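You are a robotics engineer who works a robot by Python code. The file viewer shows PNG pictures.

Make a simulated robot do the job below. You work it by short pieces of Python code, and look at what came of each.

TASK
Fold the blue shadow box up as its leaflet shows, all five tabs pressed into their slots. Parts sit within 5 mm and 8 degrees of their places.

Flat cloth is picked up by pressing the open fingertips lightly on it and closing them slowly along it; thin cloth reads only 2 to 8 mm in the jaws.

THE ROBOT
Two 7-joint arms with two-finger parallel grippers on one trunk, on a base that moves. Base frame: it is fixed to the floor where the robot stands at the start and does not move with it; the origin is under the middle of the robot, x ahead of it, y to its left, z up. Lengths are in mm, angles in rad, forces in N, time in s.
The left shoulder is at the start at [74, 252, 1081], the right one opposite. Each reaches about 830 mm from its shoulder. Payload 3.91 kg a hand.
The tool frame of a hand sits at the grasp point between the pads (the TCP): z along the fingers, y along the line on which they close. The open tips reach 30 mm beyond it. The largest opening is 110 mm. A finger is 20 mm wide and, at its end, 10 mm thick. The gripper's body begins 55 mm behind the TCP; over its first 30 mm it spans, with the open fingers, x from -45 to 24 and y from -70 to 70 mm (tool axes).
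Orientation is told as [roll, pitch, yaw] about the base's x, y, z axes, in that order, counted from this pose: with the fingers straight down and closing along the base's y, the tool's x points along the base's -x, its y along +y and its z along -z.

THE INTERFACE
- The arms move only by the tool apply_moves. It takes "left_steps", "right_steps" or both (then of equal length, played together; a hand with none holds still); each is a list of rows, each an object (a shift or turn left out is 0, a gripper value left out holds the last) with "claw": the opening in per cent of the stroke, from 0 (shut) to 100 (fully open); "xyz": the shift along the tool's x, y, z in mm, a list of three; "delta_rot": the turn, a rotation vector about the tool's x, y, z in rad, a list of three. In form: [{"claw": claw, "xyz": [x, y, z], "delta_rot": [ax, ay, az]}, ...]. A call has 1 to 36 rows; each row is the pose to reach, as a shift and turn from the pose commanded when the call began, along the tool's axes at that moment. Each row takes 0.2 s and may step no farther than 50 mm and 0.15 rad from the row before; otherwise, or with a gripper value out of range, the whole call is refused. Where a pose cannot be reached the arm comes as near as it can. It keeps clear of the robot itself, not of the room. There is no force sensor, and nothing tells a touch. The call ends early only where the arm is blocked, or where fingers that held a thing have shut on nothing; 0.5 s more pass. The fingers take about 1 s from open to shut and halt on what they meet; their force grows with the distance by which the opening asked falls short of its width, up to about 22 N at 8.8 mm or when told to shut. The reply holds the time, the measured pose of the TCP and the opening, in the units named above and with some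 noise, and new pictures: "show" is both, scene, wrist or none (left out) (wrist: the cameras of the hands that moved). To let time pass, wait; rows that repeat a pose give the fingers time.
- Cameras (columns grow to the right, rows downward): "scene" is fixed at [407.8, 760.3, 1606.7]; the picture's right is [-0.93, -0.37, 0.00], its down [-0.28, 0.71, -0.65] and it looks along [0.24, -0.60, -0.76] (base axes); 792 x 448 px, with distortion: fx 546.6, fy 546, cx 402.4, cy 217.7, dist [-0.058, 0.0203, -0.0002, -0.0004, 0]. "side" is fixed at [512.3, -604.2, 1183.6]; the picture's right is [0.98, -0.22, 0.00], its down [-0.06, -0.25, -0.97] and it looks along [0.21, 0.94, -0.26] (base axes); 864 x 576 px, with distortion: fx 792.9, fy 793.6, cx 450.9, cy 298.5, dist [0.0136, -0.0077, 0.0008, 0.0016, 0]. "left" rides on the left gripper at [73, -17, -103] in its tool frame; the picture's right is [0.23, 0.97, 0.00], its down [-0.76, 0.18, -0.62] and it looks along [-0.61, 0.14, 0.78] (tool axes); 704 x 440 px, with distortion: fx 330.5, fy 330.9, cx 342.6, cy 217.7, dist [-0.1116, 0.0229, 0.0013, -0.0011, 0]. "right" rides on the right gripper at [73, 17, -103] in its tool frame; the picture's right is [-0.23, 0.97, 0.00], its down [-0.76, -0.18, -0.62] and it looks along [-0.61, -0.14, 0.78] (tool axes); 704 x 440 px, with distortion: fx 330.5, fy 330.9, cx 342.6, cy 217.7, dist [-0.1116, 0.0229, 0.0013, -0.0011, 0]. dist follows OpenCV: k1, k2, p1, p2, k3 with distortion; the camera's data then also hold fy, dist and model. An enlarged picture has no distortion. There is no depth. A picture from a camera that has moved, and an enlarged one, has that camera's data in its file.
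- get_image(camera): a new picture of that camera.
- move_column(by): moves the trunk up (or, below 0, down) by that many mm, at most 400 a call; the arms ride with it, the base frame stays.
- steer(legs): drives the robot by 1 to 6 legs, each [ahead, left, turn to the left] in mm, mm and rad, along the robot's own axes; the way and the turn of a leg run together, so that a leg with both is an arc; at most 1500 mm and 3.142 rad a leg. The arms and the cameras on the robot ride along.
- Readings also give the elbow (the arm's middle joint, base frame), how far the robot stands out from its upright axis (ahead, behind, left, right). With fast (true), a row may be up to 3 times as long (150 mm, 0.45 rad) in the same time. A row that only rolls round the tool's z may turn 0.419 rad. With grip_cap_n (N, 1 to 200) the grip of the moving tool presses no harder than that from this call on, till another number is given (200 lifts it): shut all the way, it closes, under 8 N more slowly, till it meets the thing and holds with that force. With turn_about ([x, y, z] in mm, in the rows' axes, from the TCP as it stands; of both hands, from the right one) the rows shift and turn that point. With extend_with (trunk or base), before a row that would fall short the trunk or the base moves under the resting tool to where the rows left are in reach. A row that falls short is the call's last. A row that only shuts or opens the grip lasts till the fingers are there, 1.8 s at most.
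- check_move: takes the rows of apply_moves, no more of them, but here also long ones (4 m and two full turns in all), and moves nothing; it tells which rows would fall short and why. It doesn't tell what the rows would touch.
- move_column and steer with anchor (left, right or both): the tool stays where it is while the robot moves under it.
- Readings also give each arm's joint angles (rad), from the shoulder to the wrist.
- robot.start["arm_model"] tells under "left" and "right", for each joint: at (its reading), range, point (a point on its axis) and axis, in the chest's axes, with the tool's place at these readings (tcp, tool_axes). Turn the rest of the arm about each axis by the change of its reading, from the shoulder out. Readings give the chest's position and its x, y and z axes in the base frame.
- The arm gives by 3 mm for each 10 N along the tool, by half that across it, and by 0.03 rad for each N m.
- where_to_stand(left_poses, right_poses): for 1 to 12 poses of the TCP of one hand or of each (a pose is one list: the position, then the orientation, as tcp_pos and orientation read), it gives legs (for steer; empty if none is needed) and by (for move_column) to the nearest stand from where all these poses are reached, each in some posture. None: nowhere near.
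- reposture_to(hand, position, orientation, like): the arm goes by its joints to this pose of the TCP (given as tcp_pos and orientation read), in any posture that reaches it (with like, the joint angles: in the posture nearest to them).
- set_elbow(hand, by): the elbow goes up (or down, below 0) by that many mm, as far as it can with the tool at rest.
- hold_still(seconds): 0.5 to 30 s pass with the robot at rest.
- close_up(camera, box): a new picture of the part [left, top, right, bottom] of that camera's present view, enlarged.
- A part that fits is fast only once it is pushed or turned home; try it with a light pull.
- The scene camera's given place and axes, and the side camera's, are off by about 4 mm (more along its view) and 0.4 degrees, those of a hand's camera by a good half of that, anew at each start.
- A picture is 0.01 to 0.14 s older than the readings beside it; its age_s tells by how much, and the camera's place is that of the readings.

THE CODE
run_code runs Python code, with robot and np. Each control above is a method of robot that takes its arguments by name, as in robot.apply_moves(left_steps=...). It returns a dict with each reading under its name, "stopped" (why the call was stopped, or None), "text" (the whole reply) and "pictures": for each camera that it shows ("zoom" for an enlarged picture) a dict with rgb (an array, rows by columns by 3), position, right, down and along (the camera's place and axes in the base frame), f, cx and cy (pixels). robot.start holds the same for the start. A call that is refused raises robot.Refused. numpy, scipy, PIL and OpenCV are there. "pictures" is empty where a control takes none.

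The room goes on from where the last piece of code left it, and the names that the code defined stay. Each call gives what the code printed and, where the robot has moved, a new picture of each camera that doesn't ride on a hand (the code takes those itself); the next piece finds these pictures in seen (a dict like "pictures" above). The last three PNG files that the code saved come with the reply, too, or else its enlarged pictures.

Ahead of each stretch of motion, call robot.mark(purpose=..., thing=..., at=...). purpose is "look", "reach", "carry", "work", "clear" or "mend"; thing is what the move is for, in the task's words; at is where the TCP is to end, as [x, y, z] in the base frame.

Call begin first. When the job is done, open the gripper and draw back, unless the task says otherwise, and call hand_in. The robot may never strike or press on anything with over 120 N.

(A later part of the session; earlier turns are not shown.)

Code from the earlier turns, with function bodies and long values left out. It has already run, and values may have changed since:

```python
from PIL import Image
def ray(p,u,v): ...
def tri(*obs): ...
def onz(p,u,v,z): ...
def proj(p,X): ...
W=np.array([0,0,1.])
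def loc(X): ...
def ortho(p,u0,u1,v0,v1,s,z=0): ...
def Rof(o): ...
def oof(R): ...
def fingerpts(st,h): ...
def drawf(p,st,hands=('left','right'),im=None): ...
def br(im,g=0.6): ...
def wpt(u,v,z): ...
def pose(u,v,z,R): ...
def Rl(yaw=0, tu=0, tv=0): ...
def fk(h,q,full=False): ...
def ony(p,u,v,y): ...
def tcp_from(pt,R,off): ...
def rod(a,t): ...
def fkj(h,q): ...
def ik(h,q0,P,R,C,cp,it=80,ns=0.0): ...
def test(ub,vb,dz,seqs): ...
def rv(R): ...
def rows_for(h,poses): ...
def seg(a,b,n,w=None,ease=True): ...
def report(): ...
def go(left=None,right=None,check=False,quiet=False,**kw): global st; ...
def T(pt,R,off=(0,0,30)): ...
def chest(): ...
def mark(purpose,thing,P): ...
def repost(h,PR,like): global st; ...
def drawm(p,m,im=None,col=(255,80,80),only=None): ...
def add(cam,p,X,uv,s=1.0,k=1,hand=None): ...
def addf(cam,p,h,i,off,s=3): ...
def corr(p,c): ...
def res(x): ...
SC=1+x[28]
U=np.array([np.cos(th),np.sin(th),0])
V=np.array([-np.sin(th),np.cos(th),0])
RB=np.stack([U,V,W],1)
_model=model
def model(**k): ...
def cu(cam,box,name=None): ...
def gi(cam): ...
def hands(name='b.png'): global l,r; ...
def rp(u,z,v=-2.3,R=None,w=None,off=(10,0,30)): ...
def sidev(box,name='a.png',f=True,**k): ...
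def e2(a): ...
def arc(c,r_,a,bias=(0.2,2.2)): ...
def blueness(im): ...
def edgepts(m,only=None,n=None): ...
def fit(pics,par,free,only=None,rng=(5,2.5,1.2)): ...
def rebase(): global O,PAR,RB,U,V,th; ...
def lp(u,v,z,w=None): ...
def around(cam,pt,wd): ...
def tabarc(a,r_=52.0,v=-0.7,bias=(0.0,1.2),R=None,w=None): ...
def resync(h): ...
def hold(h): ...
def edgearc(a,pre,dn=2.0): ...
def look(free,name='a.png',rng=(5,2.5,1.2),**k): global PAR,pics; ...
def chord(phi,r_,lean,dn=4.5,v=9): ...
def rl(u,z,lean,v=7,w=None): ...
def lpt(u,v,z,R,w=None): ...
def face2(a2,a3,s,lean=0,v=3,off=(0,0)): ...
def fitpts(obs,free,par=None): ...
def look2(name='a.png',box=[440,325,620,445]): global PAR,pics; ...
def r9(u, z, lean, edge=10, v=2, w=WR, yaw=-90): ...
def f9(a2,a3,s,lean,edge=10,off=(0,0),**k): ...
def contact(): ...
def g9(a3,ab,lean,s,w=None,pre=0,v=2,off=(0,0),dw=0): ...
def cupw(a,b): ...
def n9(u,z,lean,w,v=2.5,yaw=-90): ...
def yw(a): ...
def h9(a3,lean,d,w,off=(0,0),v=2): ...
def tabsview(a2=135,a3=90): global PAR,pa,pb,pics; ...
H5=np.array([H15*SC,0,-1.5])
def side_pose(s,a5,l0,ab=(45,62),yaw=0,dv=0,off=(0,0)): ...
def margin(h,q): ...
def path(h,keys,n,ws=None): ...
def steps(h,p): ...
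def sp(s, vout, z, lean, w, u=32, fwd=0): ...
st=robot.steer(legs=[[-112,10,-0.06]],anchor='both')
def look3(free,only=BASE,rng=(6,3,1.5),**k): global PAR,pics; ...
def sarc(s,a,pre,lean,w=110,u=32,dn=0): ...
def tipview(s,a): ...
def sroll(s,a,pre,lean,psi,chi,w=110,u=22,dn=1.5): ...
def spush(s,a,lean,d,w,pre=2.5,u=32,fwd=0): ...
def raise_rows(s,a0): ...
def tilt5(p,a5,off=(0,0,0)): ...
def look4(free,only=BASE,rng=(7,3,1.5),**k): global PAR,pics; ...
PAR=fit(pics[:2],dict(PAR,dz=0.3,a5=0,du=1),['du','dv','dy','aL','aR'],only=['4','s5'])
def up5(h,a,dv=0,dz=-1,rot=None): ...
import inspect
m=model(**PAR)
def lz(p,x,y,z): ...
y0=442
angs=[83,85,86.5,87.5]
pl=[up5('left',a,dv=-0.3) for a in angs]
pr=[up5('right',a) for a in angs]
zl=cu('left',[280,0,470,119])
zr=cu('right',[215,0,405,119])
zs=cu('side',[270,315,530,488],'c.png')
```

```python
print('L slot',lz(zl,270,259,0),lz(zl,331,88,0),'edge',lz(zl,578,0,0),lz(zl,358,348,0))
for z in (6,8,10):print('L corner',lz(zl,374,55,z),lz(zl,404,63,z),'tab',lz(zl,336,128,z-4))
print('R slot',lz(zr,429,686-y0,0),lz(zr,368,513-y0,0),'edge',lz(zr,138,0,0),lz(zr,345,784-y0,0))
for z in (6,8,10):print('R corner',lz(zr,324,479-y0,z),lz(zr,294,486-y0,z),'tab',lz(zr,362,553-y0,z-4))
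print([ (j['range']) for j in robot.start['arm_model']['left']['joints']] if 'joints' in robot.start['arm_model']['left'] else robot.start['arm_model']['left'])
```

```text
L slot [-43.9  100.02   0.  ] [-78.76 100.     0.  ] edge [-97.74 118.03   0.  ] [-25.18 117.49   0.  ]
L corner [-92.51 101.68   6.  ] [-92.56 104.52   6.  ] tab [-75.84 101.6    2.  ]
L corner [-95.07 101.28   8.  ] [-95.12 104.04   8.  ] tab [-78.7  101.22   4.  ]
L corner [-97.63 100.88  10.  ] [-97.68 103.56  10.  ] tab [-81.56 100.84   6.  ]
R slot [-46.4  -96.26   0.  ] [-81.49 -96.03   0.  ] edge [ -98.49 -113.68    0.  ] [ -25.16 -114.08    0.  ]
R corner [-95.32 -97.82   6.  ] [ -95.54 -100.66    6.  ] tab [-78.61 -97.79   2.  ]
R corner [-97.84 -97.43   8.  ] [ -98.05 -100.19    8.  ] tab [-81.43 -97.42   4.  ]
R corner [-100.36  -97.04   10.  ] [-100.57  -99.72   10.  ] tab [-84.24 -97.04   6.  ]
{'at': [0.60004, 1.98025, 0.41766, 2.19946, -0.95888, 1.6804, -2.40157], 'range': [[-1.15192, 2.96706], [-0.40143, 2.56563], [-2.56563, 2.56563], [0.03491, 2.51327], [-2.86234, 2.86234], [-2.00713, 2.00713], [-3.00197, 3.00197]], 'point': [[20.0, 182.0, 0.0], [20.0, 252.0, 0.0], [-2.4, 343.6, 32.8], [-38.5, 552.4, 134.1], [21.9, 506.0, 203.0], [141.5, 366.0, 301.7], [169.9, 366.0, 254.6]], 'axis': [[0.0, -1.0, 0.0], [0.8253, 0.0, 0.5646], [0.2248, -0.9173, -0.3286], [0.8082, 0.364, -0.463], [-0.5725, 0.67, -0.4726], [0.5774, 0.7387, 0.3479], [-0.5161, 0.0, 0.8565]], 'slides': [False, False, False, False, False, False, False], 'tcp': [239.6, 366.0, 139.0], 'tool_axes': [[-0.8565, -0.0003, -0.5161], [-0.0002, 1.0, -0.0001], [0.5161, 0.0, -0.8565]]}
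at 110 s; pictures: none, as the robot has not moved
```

```python
seq=[(89,-1,88),(90.5,-1.5,88.5),(91,-3,89),(91,-4.5,89),(91,-6,89)]
pl=[up5('left',a,dv=-0.3,dz=z,rot=r_) for a,z,r_ in seq];pr=[up5('right',a,dz=z,rot=r_) for a,z,r_ in seq]
go(left=pl,right=pr,check=True)
mark('work','side tabs of the shadow box, pressed into their slots',pl[-1][0])
go(left=pl,right=pr)
def tabs():
    global zl,zr,zs
    zl=cu('left',[280,0,470,119]);zr=cu('right',[215,0,405,119])
    Image.fromarray(br(np.vstack([zl['rgb'],zr['rgb']]),0.6)).save('b.png')
    zs=cu('side',[270,315,530,488],'c.png')
tabs()
```

```text
every row is in reach
left tcp [-65.88 101.14  61.32] tip [-42.95 100.99  41.97] meas-cmd [0.33 0.07 5.7 ] rot(deg) [-0.08 -0.85 -0.32] w 2.6 q [ 1.88  0.3  -2.31  2.32 -2.86  1.67 -0.81]
right tcp [-66.9  -99.31  62.32] tip [-43.83 -99.16  43.13] meas-cmd [ 2.24 -0.05  8.45] rot(deg) [ 0.09 -1.25  0.12] w 2.5 q [ 1.89  0.29 -2.33  2.33 -2.86  1.68 -0.78]
t 112.0 stopped None
at 112 s; pictures: scene, side, b.png, c.png
```

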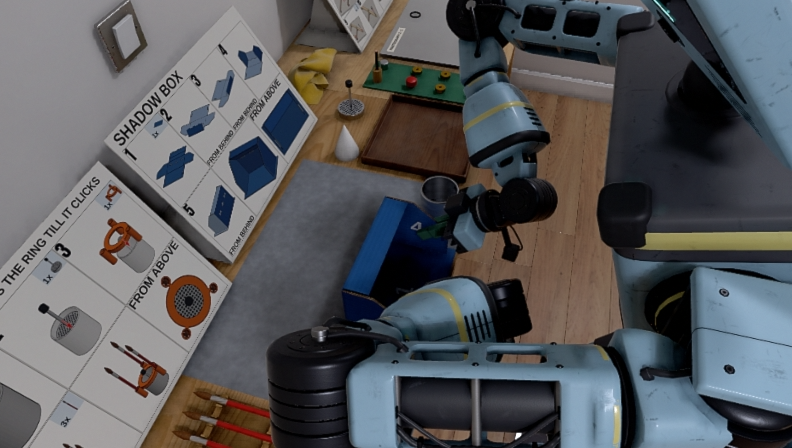

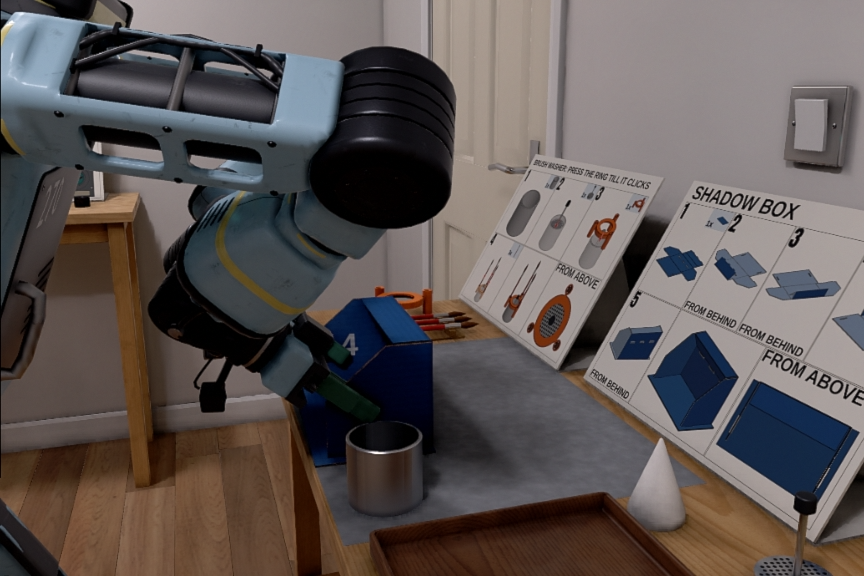

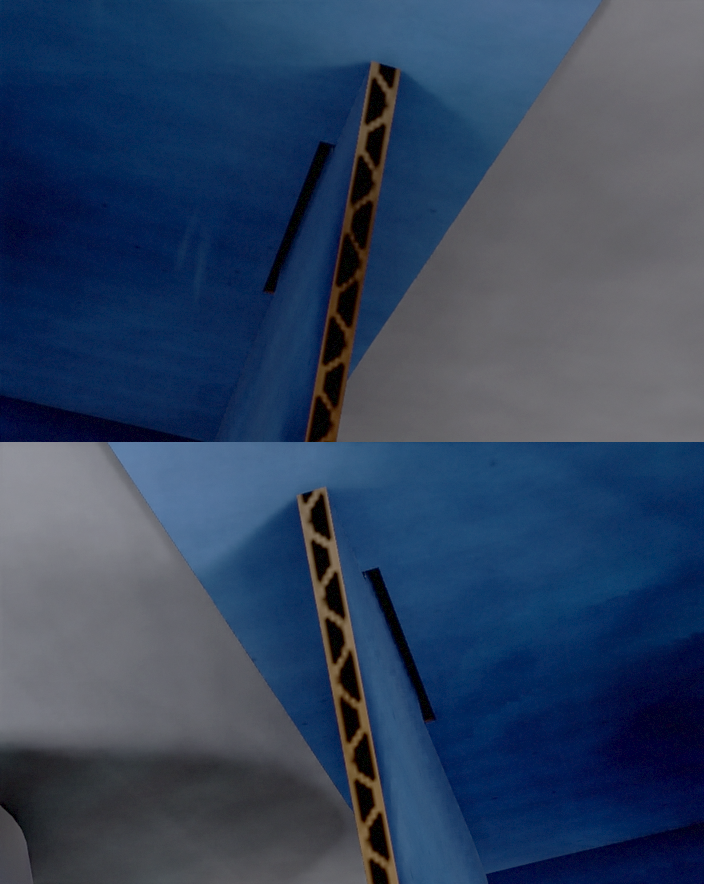

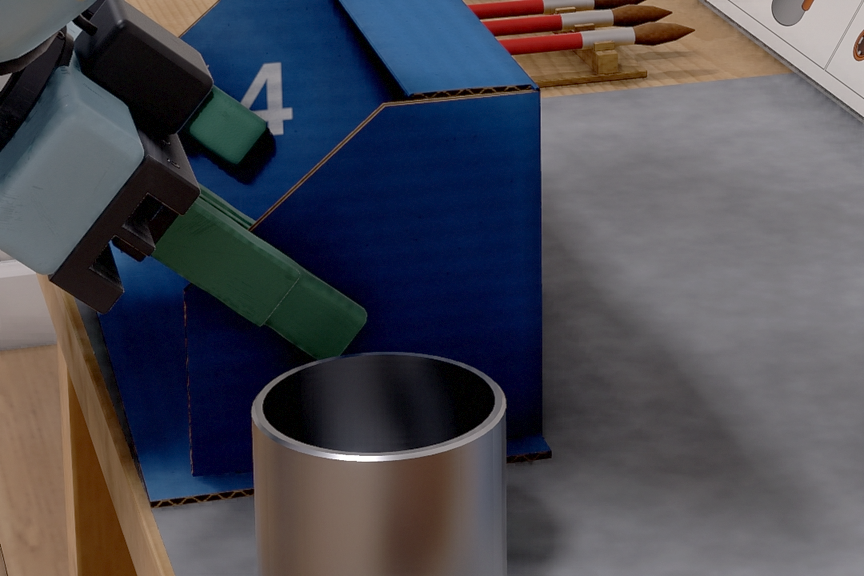

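```python
seq=[(90.5,-3,89),(90.3,0,89),(90.3,2.5,89),(90.3,4,89)]
pl=[up5('left',a,dv=-0.3,dz=z,rot=r_) for a,z,r_ in seq];pr=[up5('right',a,dz=z,rot=r_) for a,z,r_ in seq]
mark('work','side tabs of the shadow box, light pull to check them',pl[-1][0])
go(left=pl,right=pr)
tabs()
```

```text
left tcp [-65.   100.79  66.02] tip [-42.42 100.72  46.26] meas-cmd [ 0.42 -0.29 -0.65] rot(deg) [ 0.34  0.18 -0.47] w 2.6 q [ 1.9   0.3  -2.3   2.33 -2.83  1.66 -0.82]
right tcp [ -66.64 -101.53   64.22] tip [ -43.93 -101.3    44.62] meas-cmd [ 1.71 -2.27 -0.73] rot(deg) [ 0.28 -0.22  0.17] w 2.1 q [ 1.9   0.3  -2.32  2.34 -2.85  1.67 -0.79]
t 113.0 stopped None
at 113 s; pictures: scene, side, b.png, c.png
```

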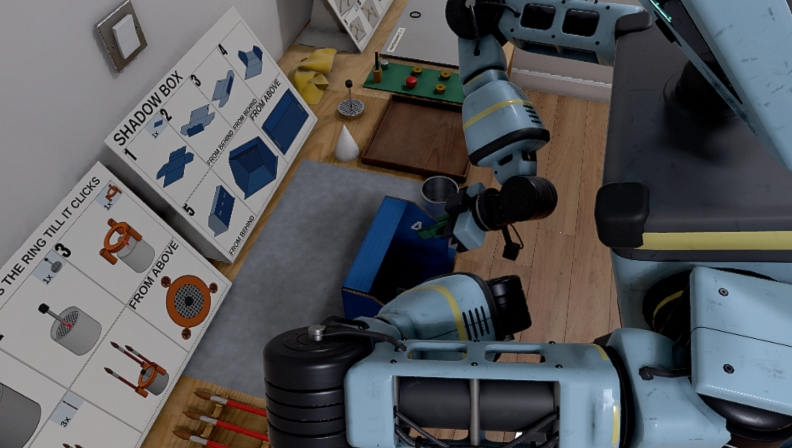

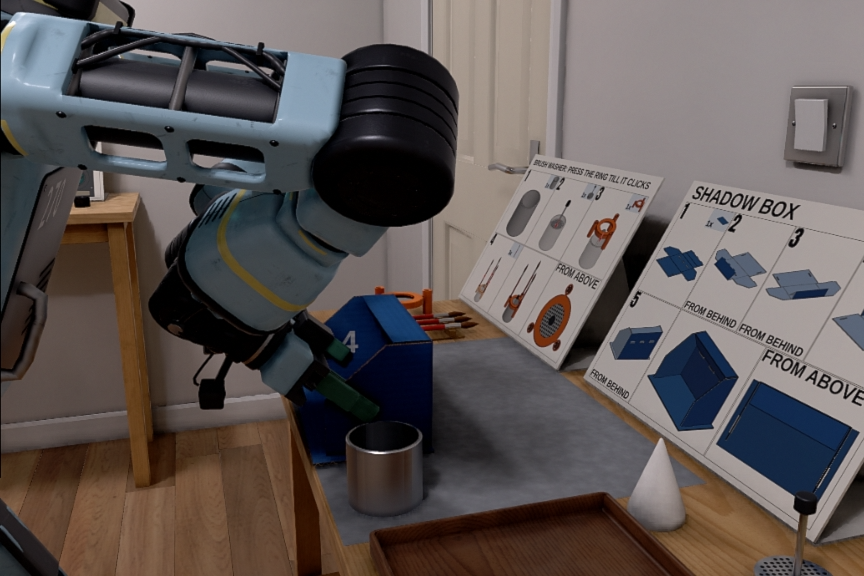

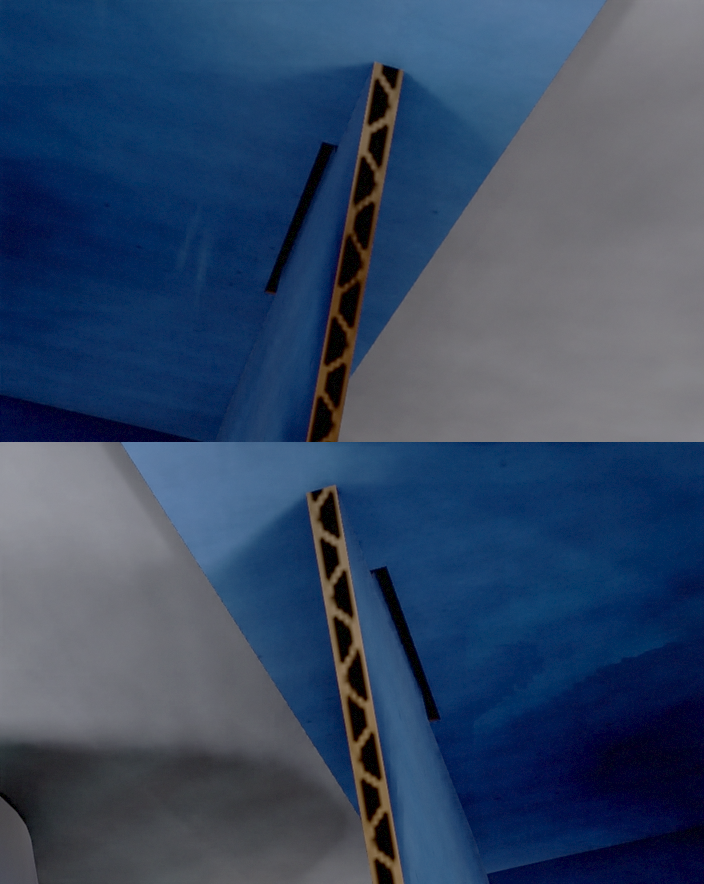

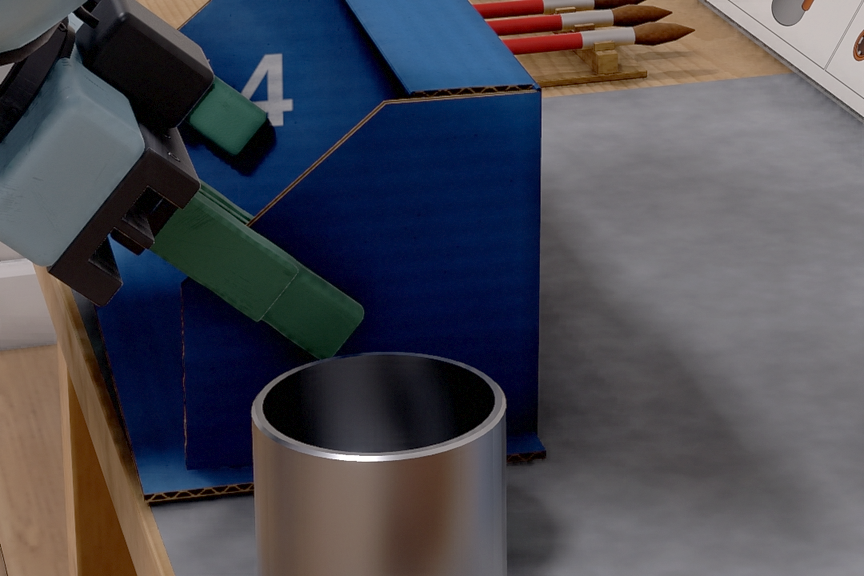

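```python
print('cup',loc(np.array([602.5,84.3,865.])))
seq=[(90.3,1,89),(90.3,-1.5,89)]
pl=[up5('left',a,dv=-0.3,dz=z,rot=r_) for a,z,r_ in seq];pr=[up5('right',a,dz=z,rot=r_) for a,z,r_ in seq]
def back(p0,h):
    P,R,_=p0;out=[(P,R,22)]
    for d,up,rot in [(8,0,89),(24,0,89),(46,0,88),(70,3,86),(92,10,83),(108,22,80),(118,34,77),(121,40,76)]:
        out.append((P-R[:,2]*d+W*up,up5(h,90,rot=rot)[1],22))
    return out
bl=back(pl[-1],'left');br_=back(pr[-1],'right')
go(left=pl+bl,right=pr+br_,check=True)
print(loc(bl[-1][0]),loc(br_[-1][0]))
```

```text
cup [ -51.59 -196.71   62.12]
left hand would fall short: row 7, 8, 9, 10, 11 (row 7: joint 4 at its end (1 is at the shoulder); short by 5.0 mm and 0.0 rad; no clear posture reaches the last pose from here; it does with the base 0.0 mm ahead and 100.0 to the left; it does with the tool turned by [-0.035, 0.524, 0.0] rad about the base axes; with extend_with the robot looks for a place from which the rows are in reach)
right hand would fall short: row 7, 8, 9, 10, 11 (row 7: joint 4 at its end (1 is at the shoulder); short by 10.0 mm and 0.017 rad; no clear posture reaches the last pose from here; it does with the base -100.0 mm ahead and 0.0 to the left; it does with the tool turned by [-0.419, -0.017, -0.314] rad about the base axes; with extend_with the robot looks for a place from which the rows are in reach)
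[-156.74  101.08  180.55] [-159.67  -99.54  178.83]
at 113 s; pictures: scene, side
```

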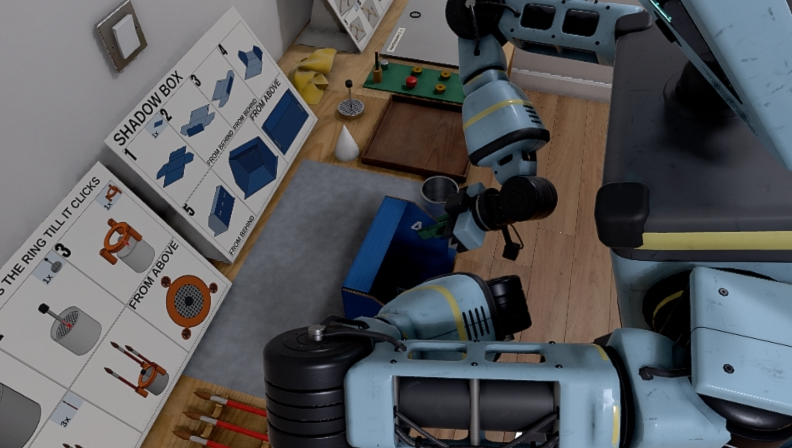

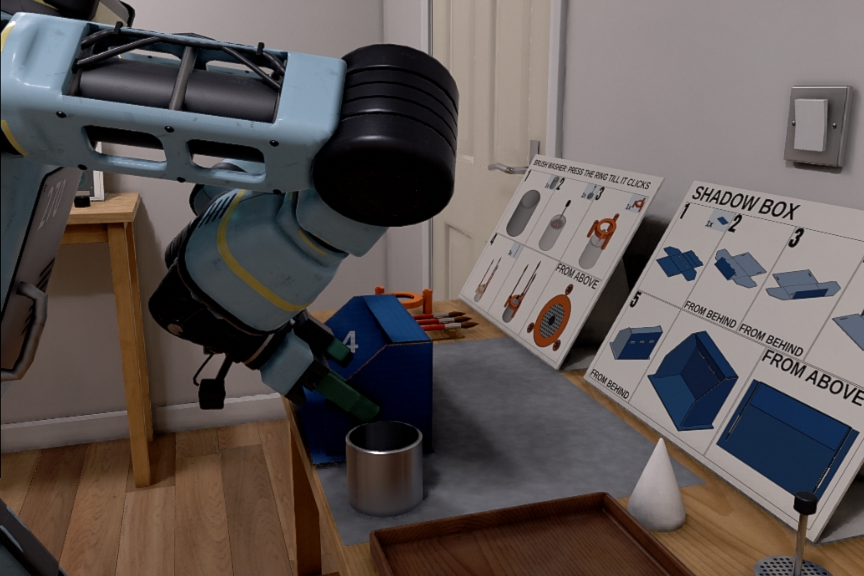

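```python
def back(p0,h):
    P,R,_=p0;out=[(P,R,22)];t0=P+R[:,2]*30;s=1 if h=='left' else -1
    for du,dz,dv,rot in [(-5,5,0,87.5),(-14,16,0,84),(-26,33,0,78),(-37,54,0,71),(-45,76,0,64),(-50,97,5,57),(-53,114,14,51),(-54,125,22,47),(-54,129,25,45.5)]:
        R2=up5(h,90,rot=rot)[1]
        out.append((t0+U*du+W*dz+V*dv*s-R2[:,2]*30,R2,22))
    return out
bl=back(pl[-1],'left');br_=back(pr[-1],'right')
go(left=pl+bl,right=pr+br_,check=True)
for p in bl:print(loc(p[0]+p[1][:,2]*30),RB.T@p[1][:,2])
```

```text
every row is in reach
[-42.78 101.08  41.48] [ 0.75 -0.   -0.66]
[-47.78 101.08  46.48] [ 0.74  0.   -0.68]
[-56.78 101.08  57.48] [ 0.69 -0.   -0.72]
[-68.78 101.08  74.48] [ 0.62 -0.   -0.79]
[-79.78 101.08  95.48] [ 0.52  0.   -0.86]
[-87.78 101.08 117.48] [ 0.41  0.   -0.91]
[-92.78 106.08 138.48] [ 0.29  0.   -0.96]
[-95.78 115.08 155.48] [ 0.19  0.   -0.98]
[-96.78 123.08 166.48] [ 0.12 -0.   -0.99]
[-96.78 126.08 170.48] [ 0.1 -0.  -1. ]
at 113 s; pictures: scene, side
```

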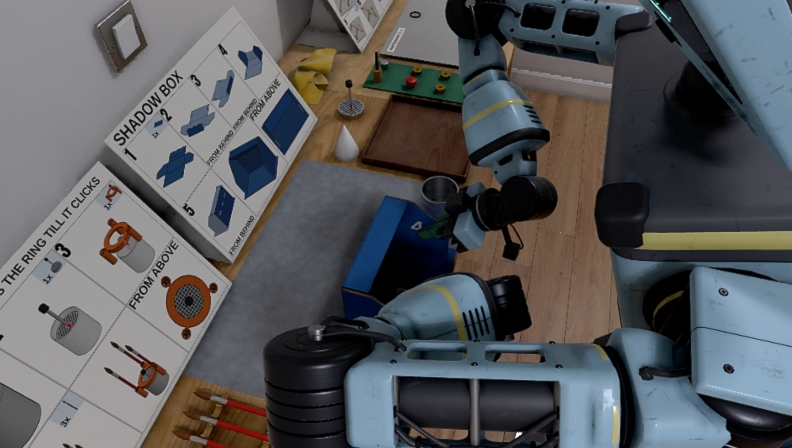

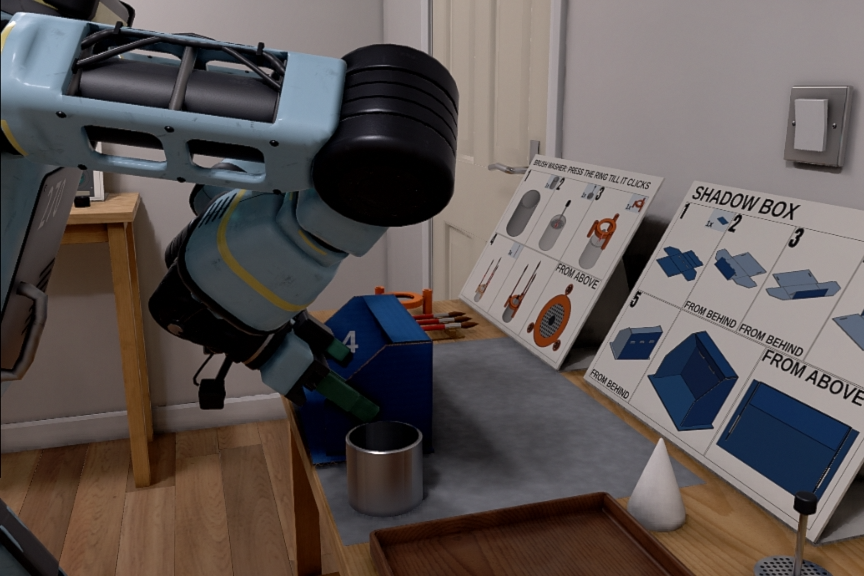

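```python
mark('carry','shadow box, set back on the mat',pl[-1][0])
go(left=pl,right=pr)
ws=[22,22,22,22,22,22,34,48,60,66]
bl=[(p[0],p[1],w) for p,w in zip(bl,ws)];br_=[(p[0],p[1],w) for p,w in zip(br_,ws)]
mark('clear','shadow box',bl[-1][0])
if not st['stopped']: go(left=bl,right=br_)
hands('b.png')
zs=cu('side',[250,280,540,473],'c.png');zc=cu('scene',[280,170,540,360],'a.png')
```

```text
left tcp [-64.85 101.58  60.12] tip [-42.   101.33  40.68] meas-cmd [ 0.57  0.5  -1.05] rot(deg) [-0.11 -0.62 -0.53] w 2.6 q [ 1.89  0.3  -2.31  2.32 -2.86  1.66 -0.81]
right tcp [-68.03 -99.74  62.32] tip [-45.   -99.68  43.09] meas-cmd [ 0.32 -0.47  2.87] rot(deg) [-0.13 -1.13  0.09] w 2.1 q [ 1.89  0.29 -2.32  2.33 -2.86  1.69 -0.78]
t 113.8 stopped None
left tcp [-99.26 127.17 200.02] tip [-96.35 127.13 170.16] meas-cmd [ 0.4   1.09 -0.33] rot(deg) [-0.06 -0.06 -0.12] w 66.5 q [ 2.24  0.64 -1.84  2.34 -1.56  1.35 -1.47]
right tcp [-103.16 -125.21  197.72] tip [-100.13 -125.11  167.87] meas-cmd [-0.57 -0.95 -0.91] rot(deg) [ 0.08 -0.29 -0.12] w 65.8 q [ 2.24  0.64 -1.84  2.36 -1.58  1.35 -1.44]
t 117.1 stopped None
at 117 s; pictures: scene, side, b.png, c.png, a.png
```

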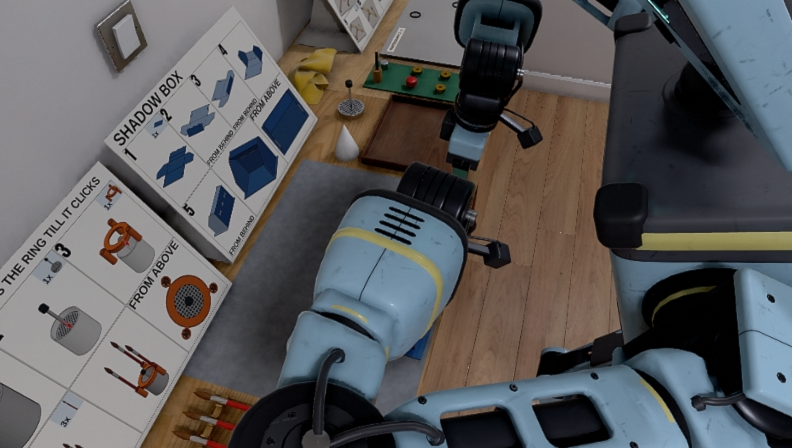

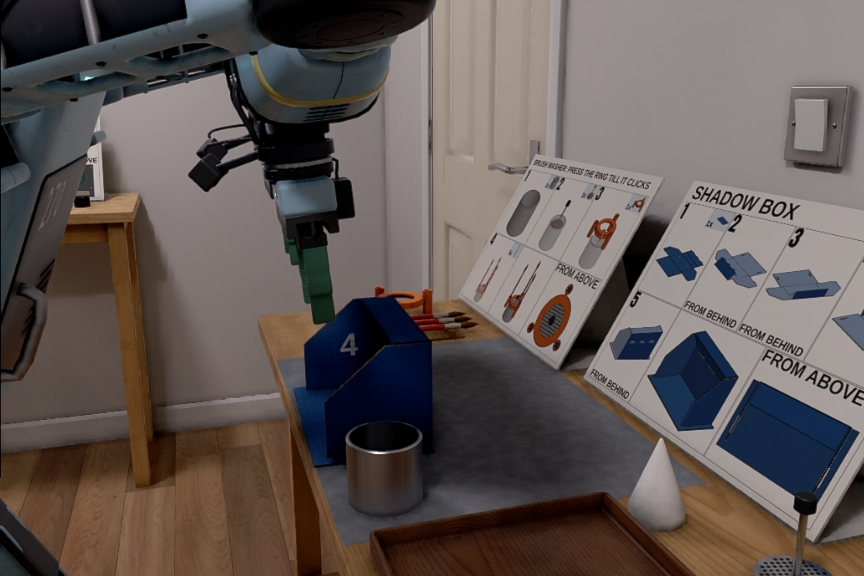

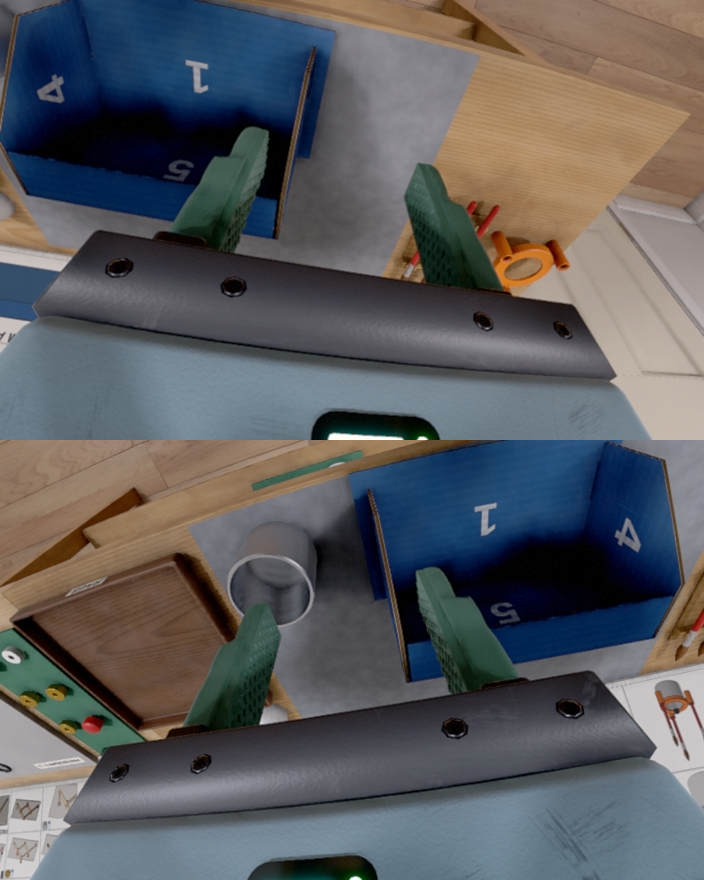

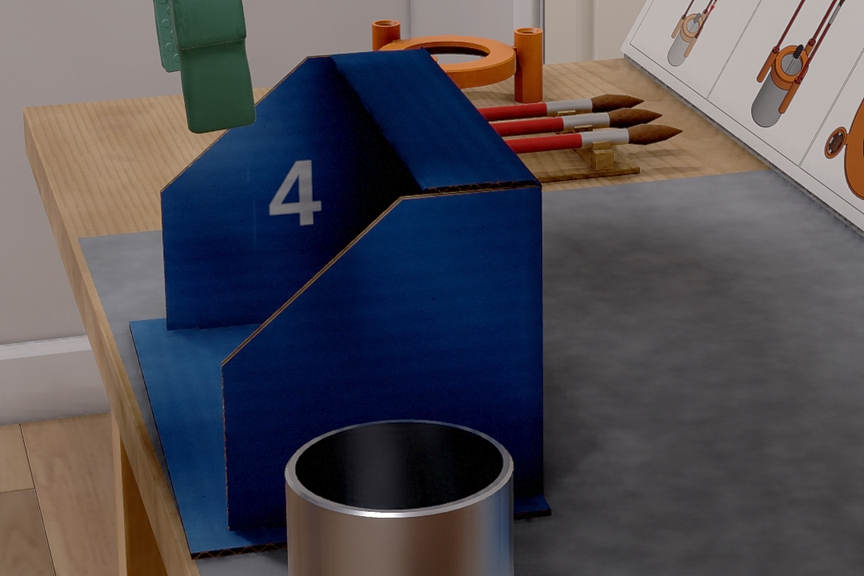

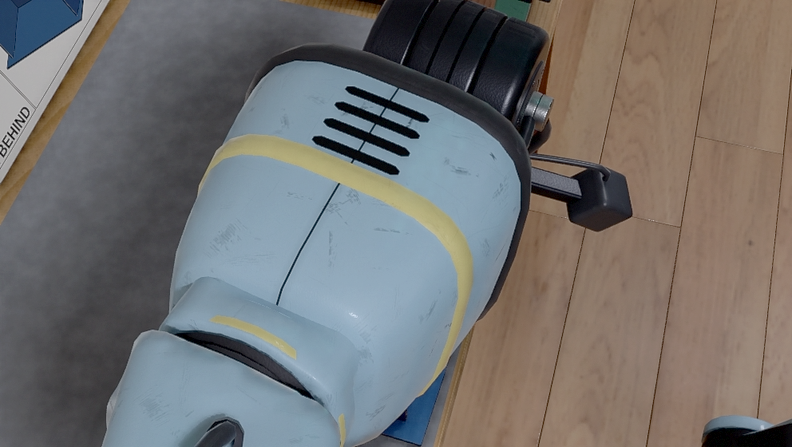

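```python
PAR.update(a5=90,aL=90,aR=90,a3=91,a2=135,du=21,dv=0.6)
pl_=cu('left',[0,0,400,250]);pr_=cu('right',[304,0,704,250])
PAR=fit([zs,pl_,pr_],PAR,['du','dv','dy','a5','aL','aR','a3'],only=['1','4','3'],rng=(7,3,1.5))
print(PAR);m=model(**PAR)
Image.fromarray(drawm(zs,m,only=['1','4','3','s1'])).save('a.png')
z1=cu('left',[20,0,200,112]);z2=cu('right',[520,0,700,112])
Image.fromarray(br(np.vstack([z1['rgb'],z2['rgb']]),0.55)).save('b.png')
z3=cu('side',[600,300,864,476],'c.png')
```

```text
{'du': 20.74, 'dv': 0.45, 'dy': -0.2, 'a5': 89.07, 'aL': 89.7, 'aR': 91.21, 'a3': 96.14} n [183, 176, 165] med 0.48
{'du': 20.744206228677744, 'dv': 0.44823332661509085, 'dy': -0.20459051818950608, 'a2': 135, 'aL': 89.69701643854758, 'aR': 91.21426352731922, 'dz': 0.1620233540148962, 'a3': 96.14472623058819, 'a5': 89.06927987171825}
at 117 s; pictures: a.png, b.png, c.png
```

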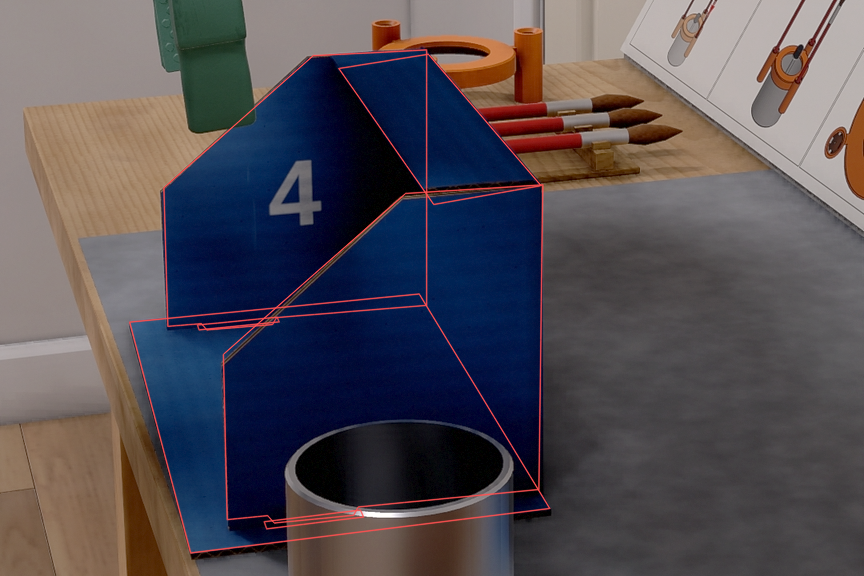

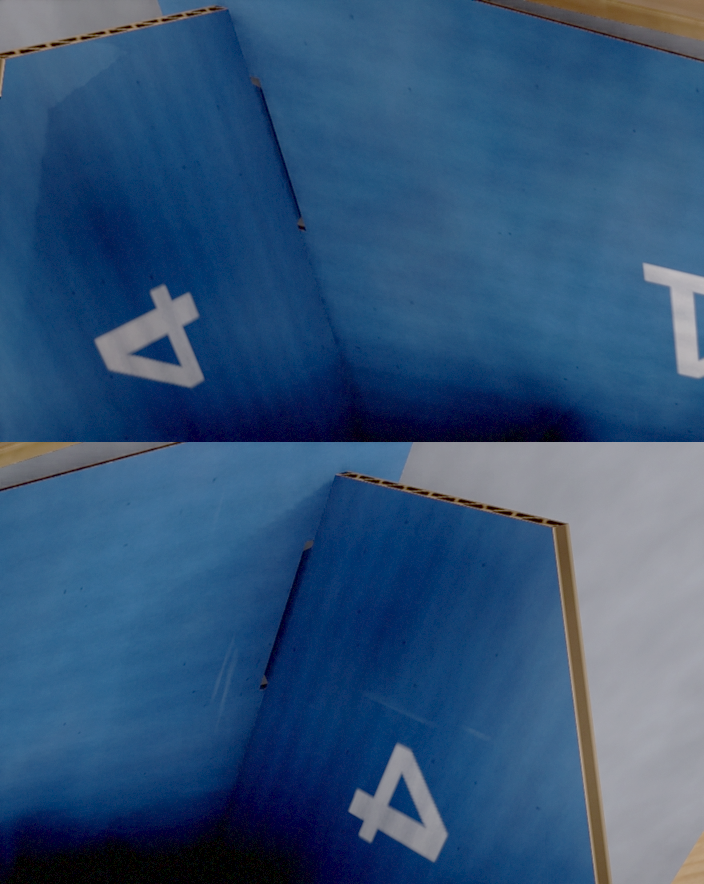

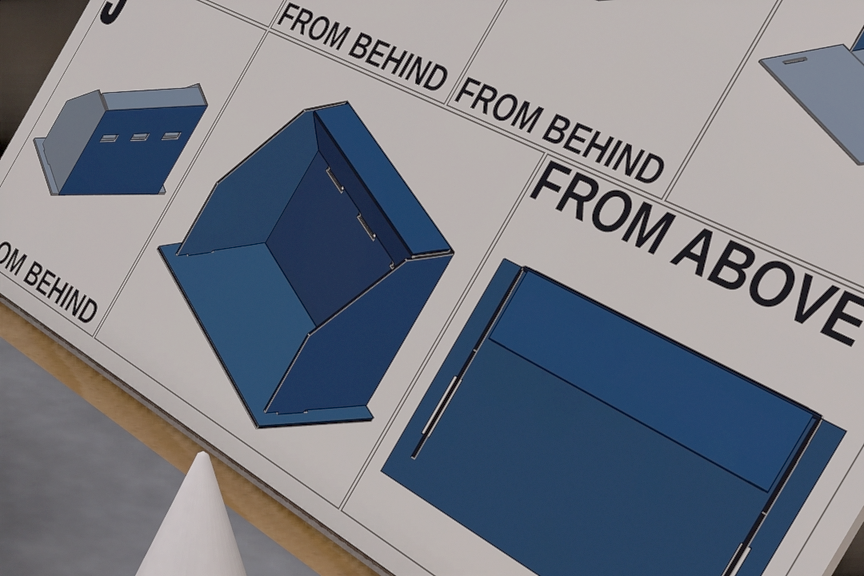

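```python
P2=dict(PAR);P2.update(a3=90,a5=89.7)
z4=cu('side',[335,288,445,361])
im=br(z4['rgb'],0.55)
im=drawm(z4,model(**P2,side=-1),im=np.ascontiguousarray(im),only=['3'])
Image.fromarray(im).save('a.png')
z1=cu('left',[0,60,320,260]);z2=cu('right',[384,60,704,260])
Image.fromarray(br(np.vstack([z1['rgb'],z2['rgb']]),0.45)).save('b.png')
```

```text
at 117 s; pictures: a.png, b.png
```

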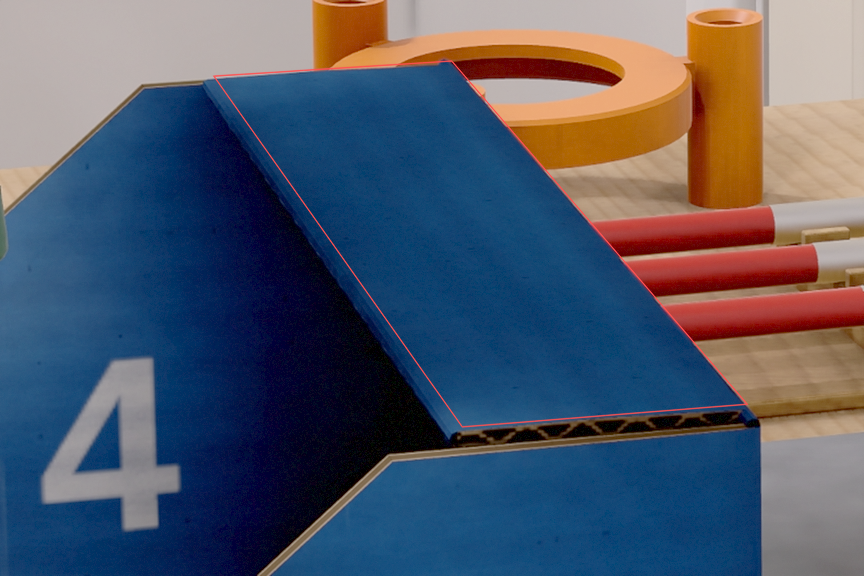

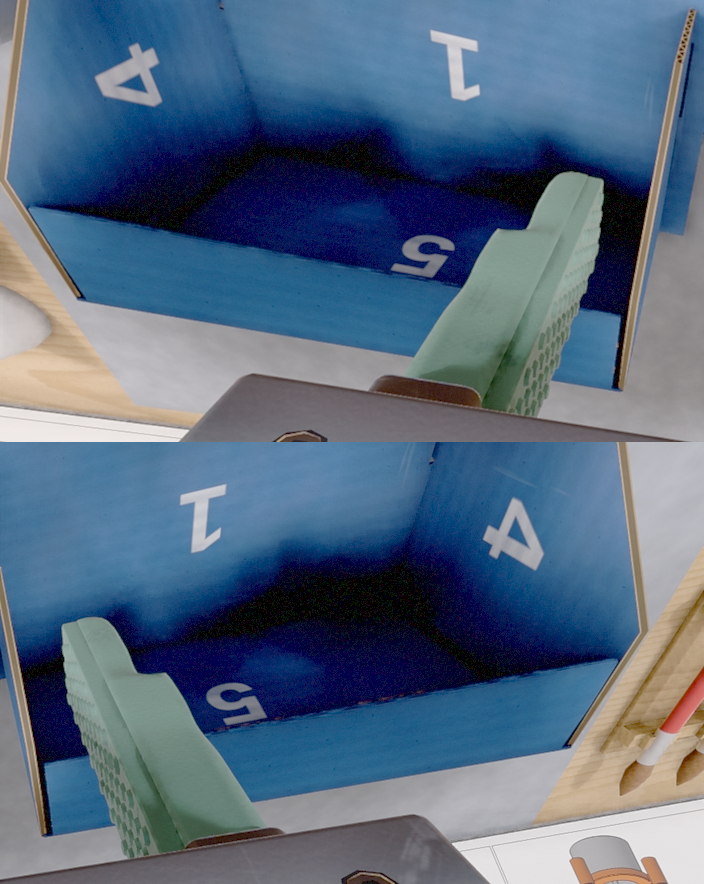

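Request:
hand_in()

```text
Handed in.
```

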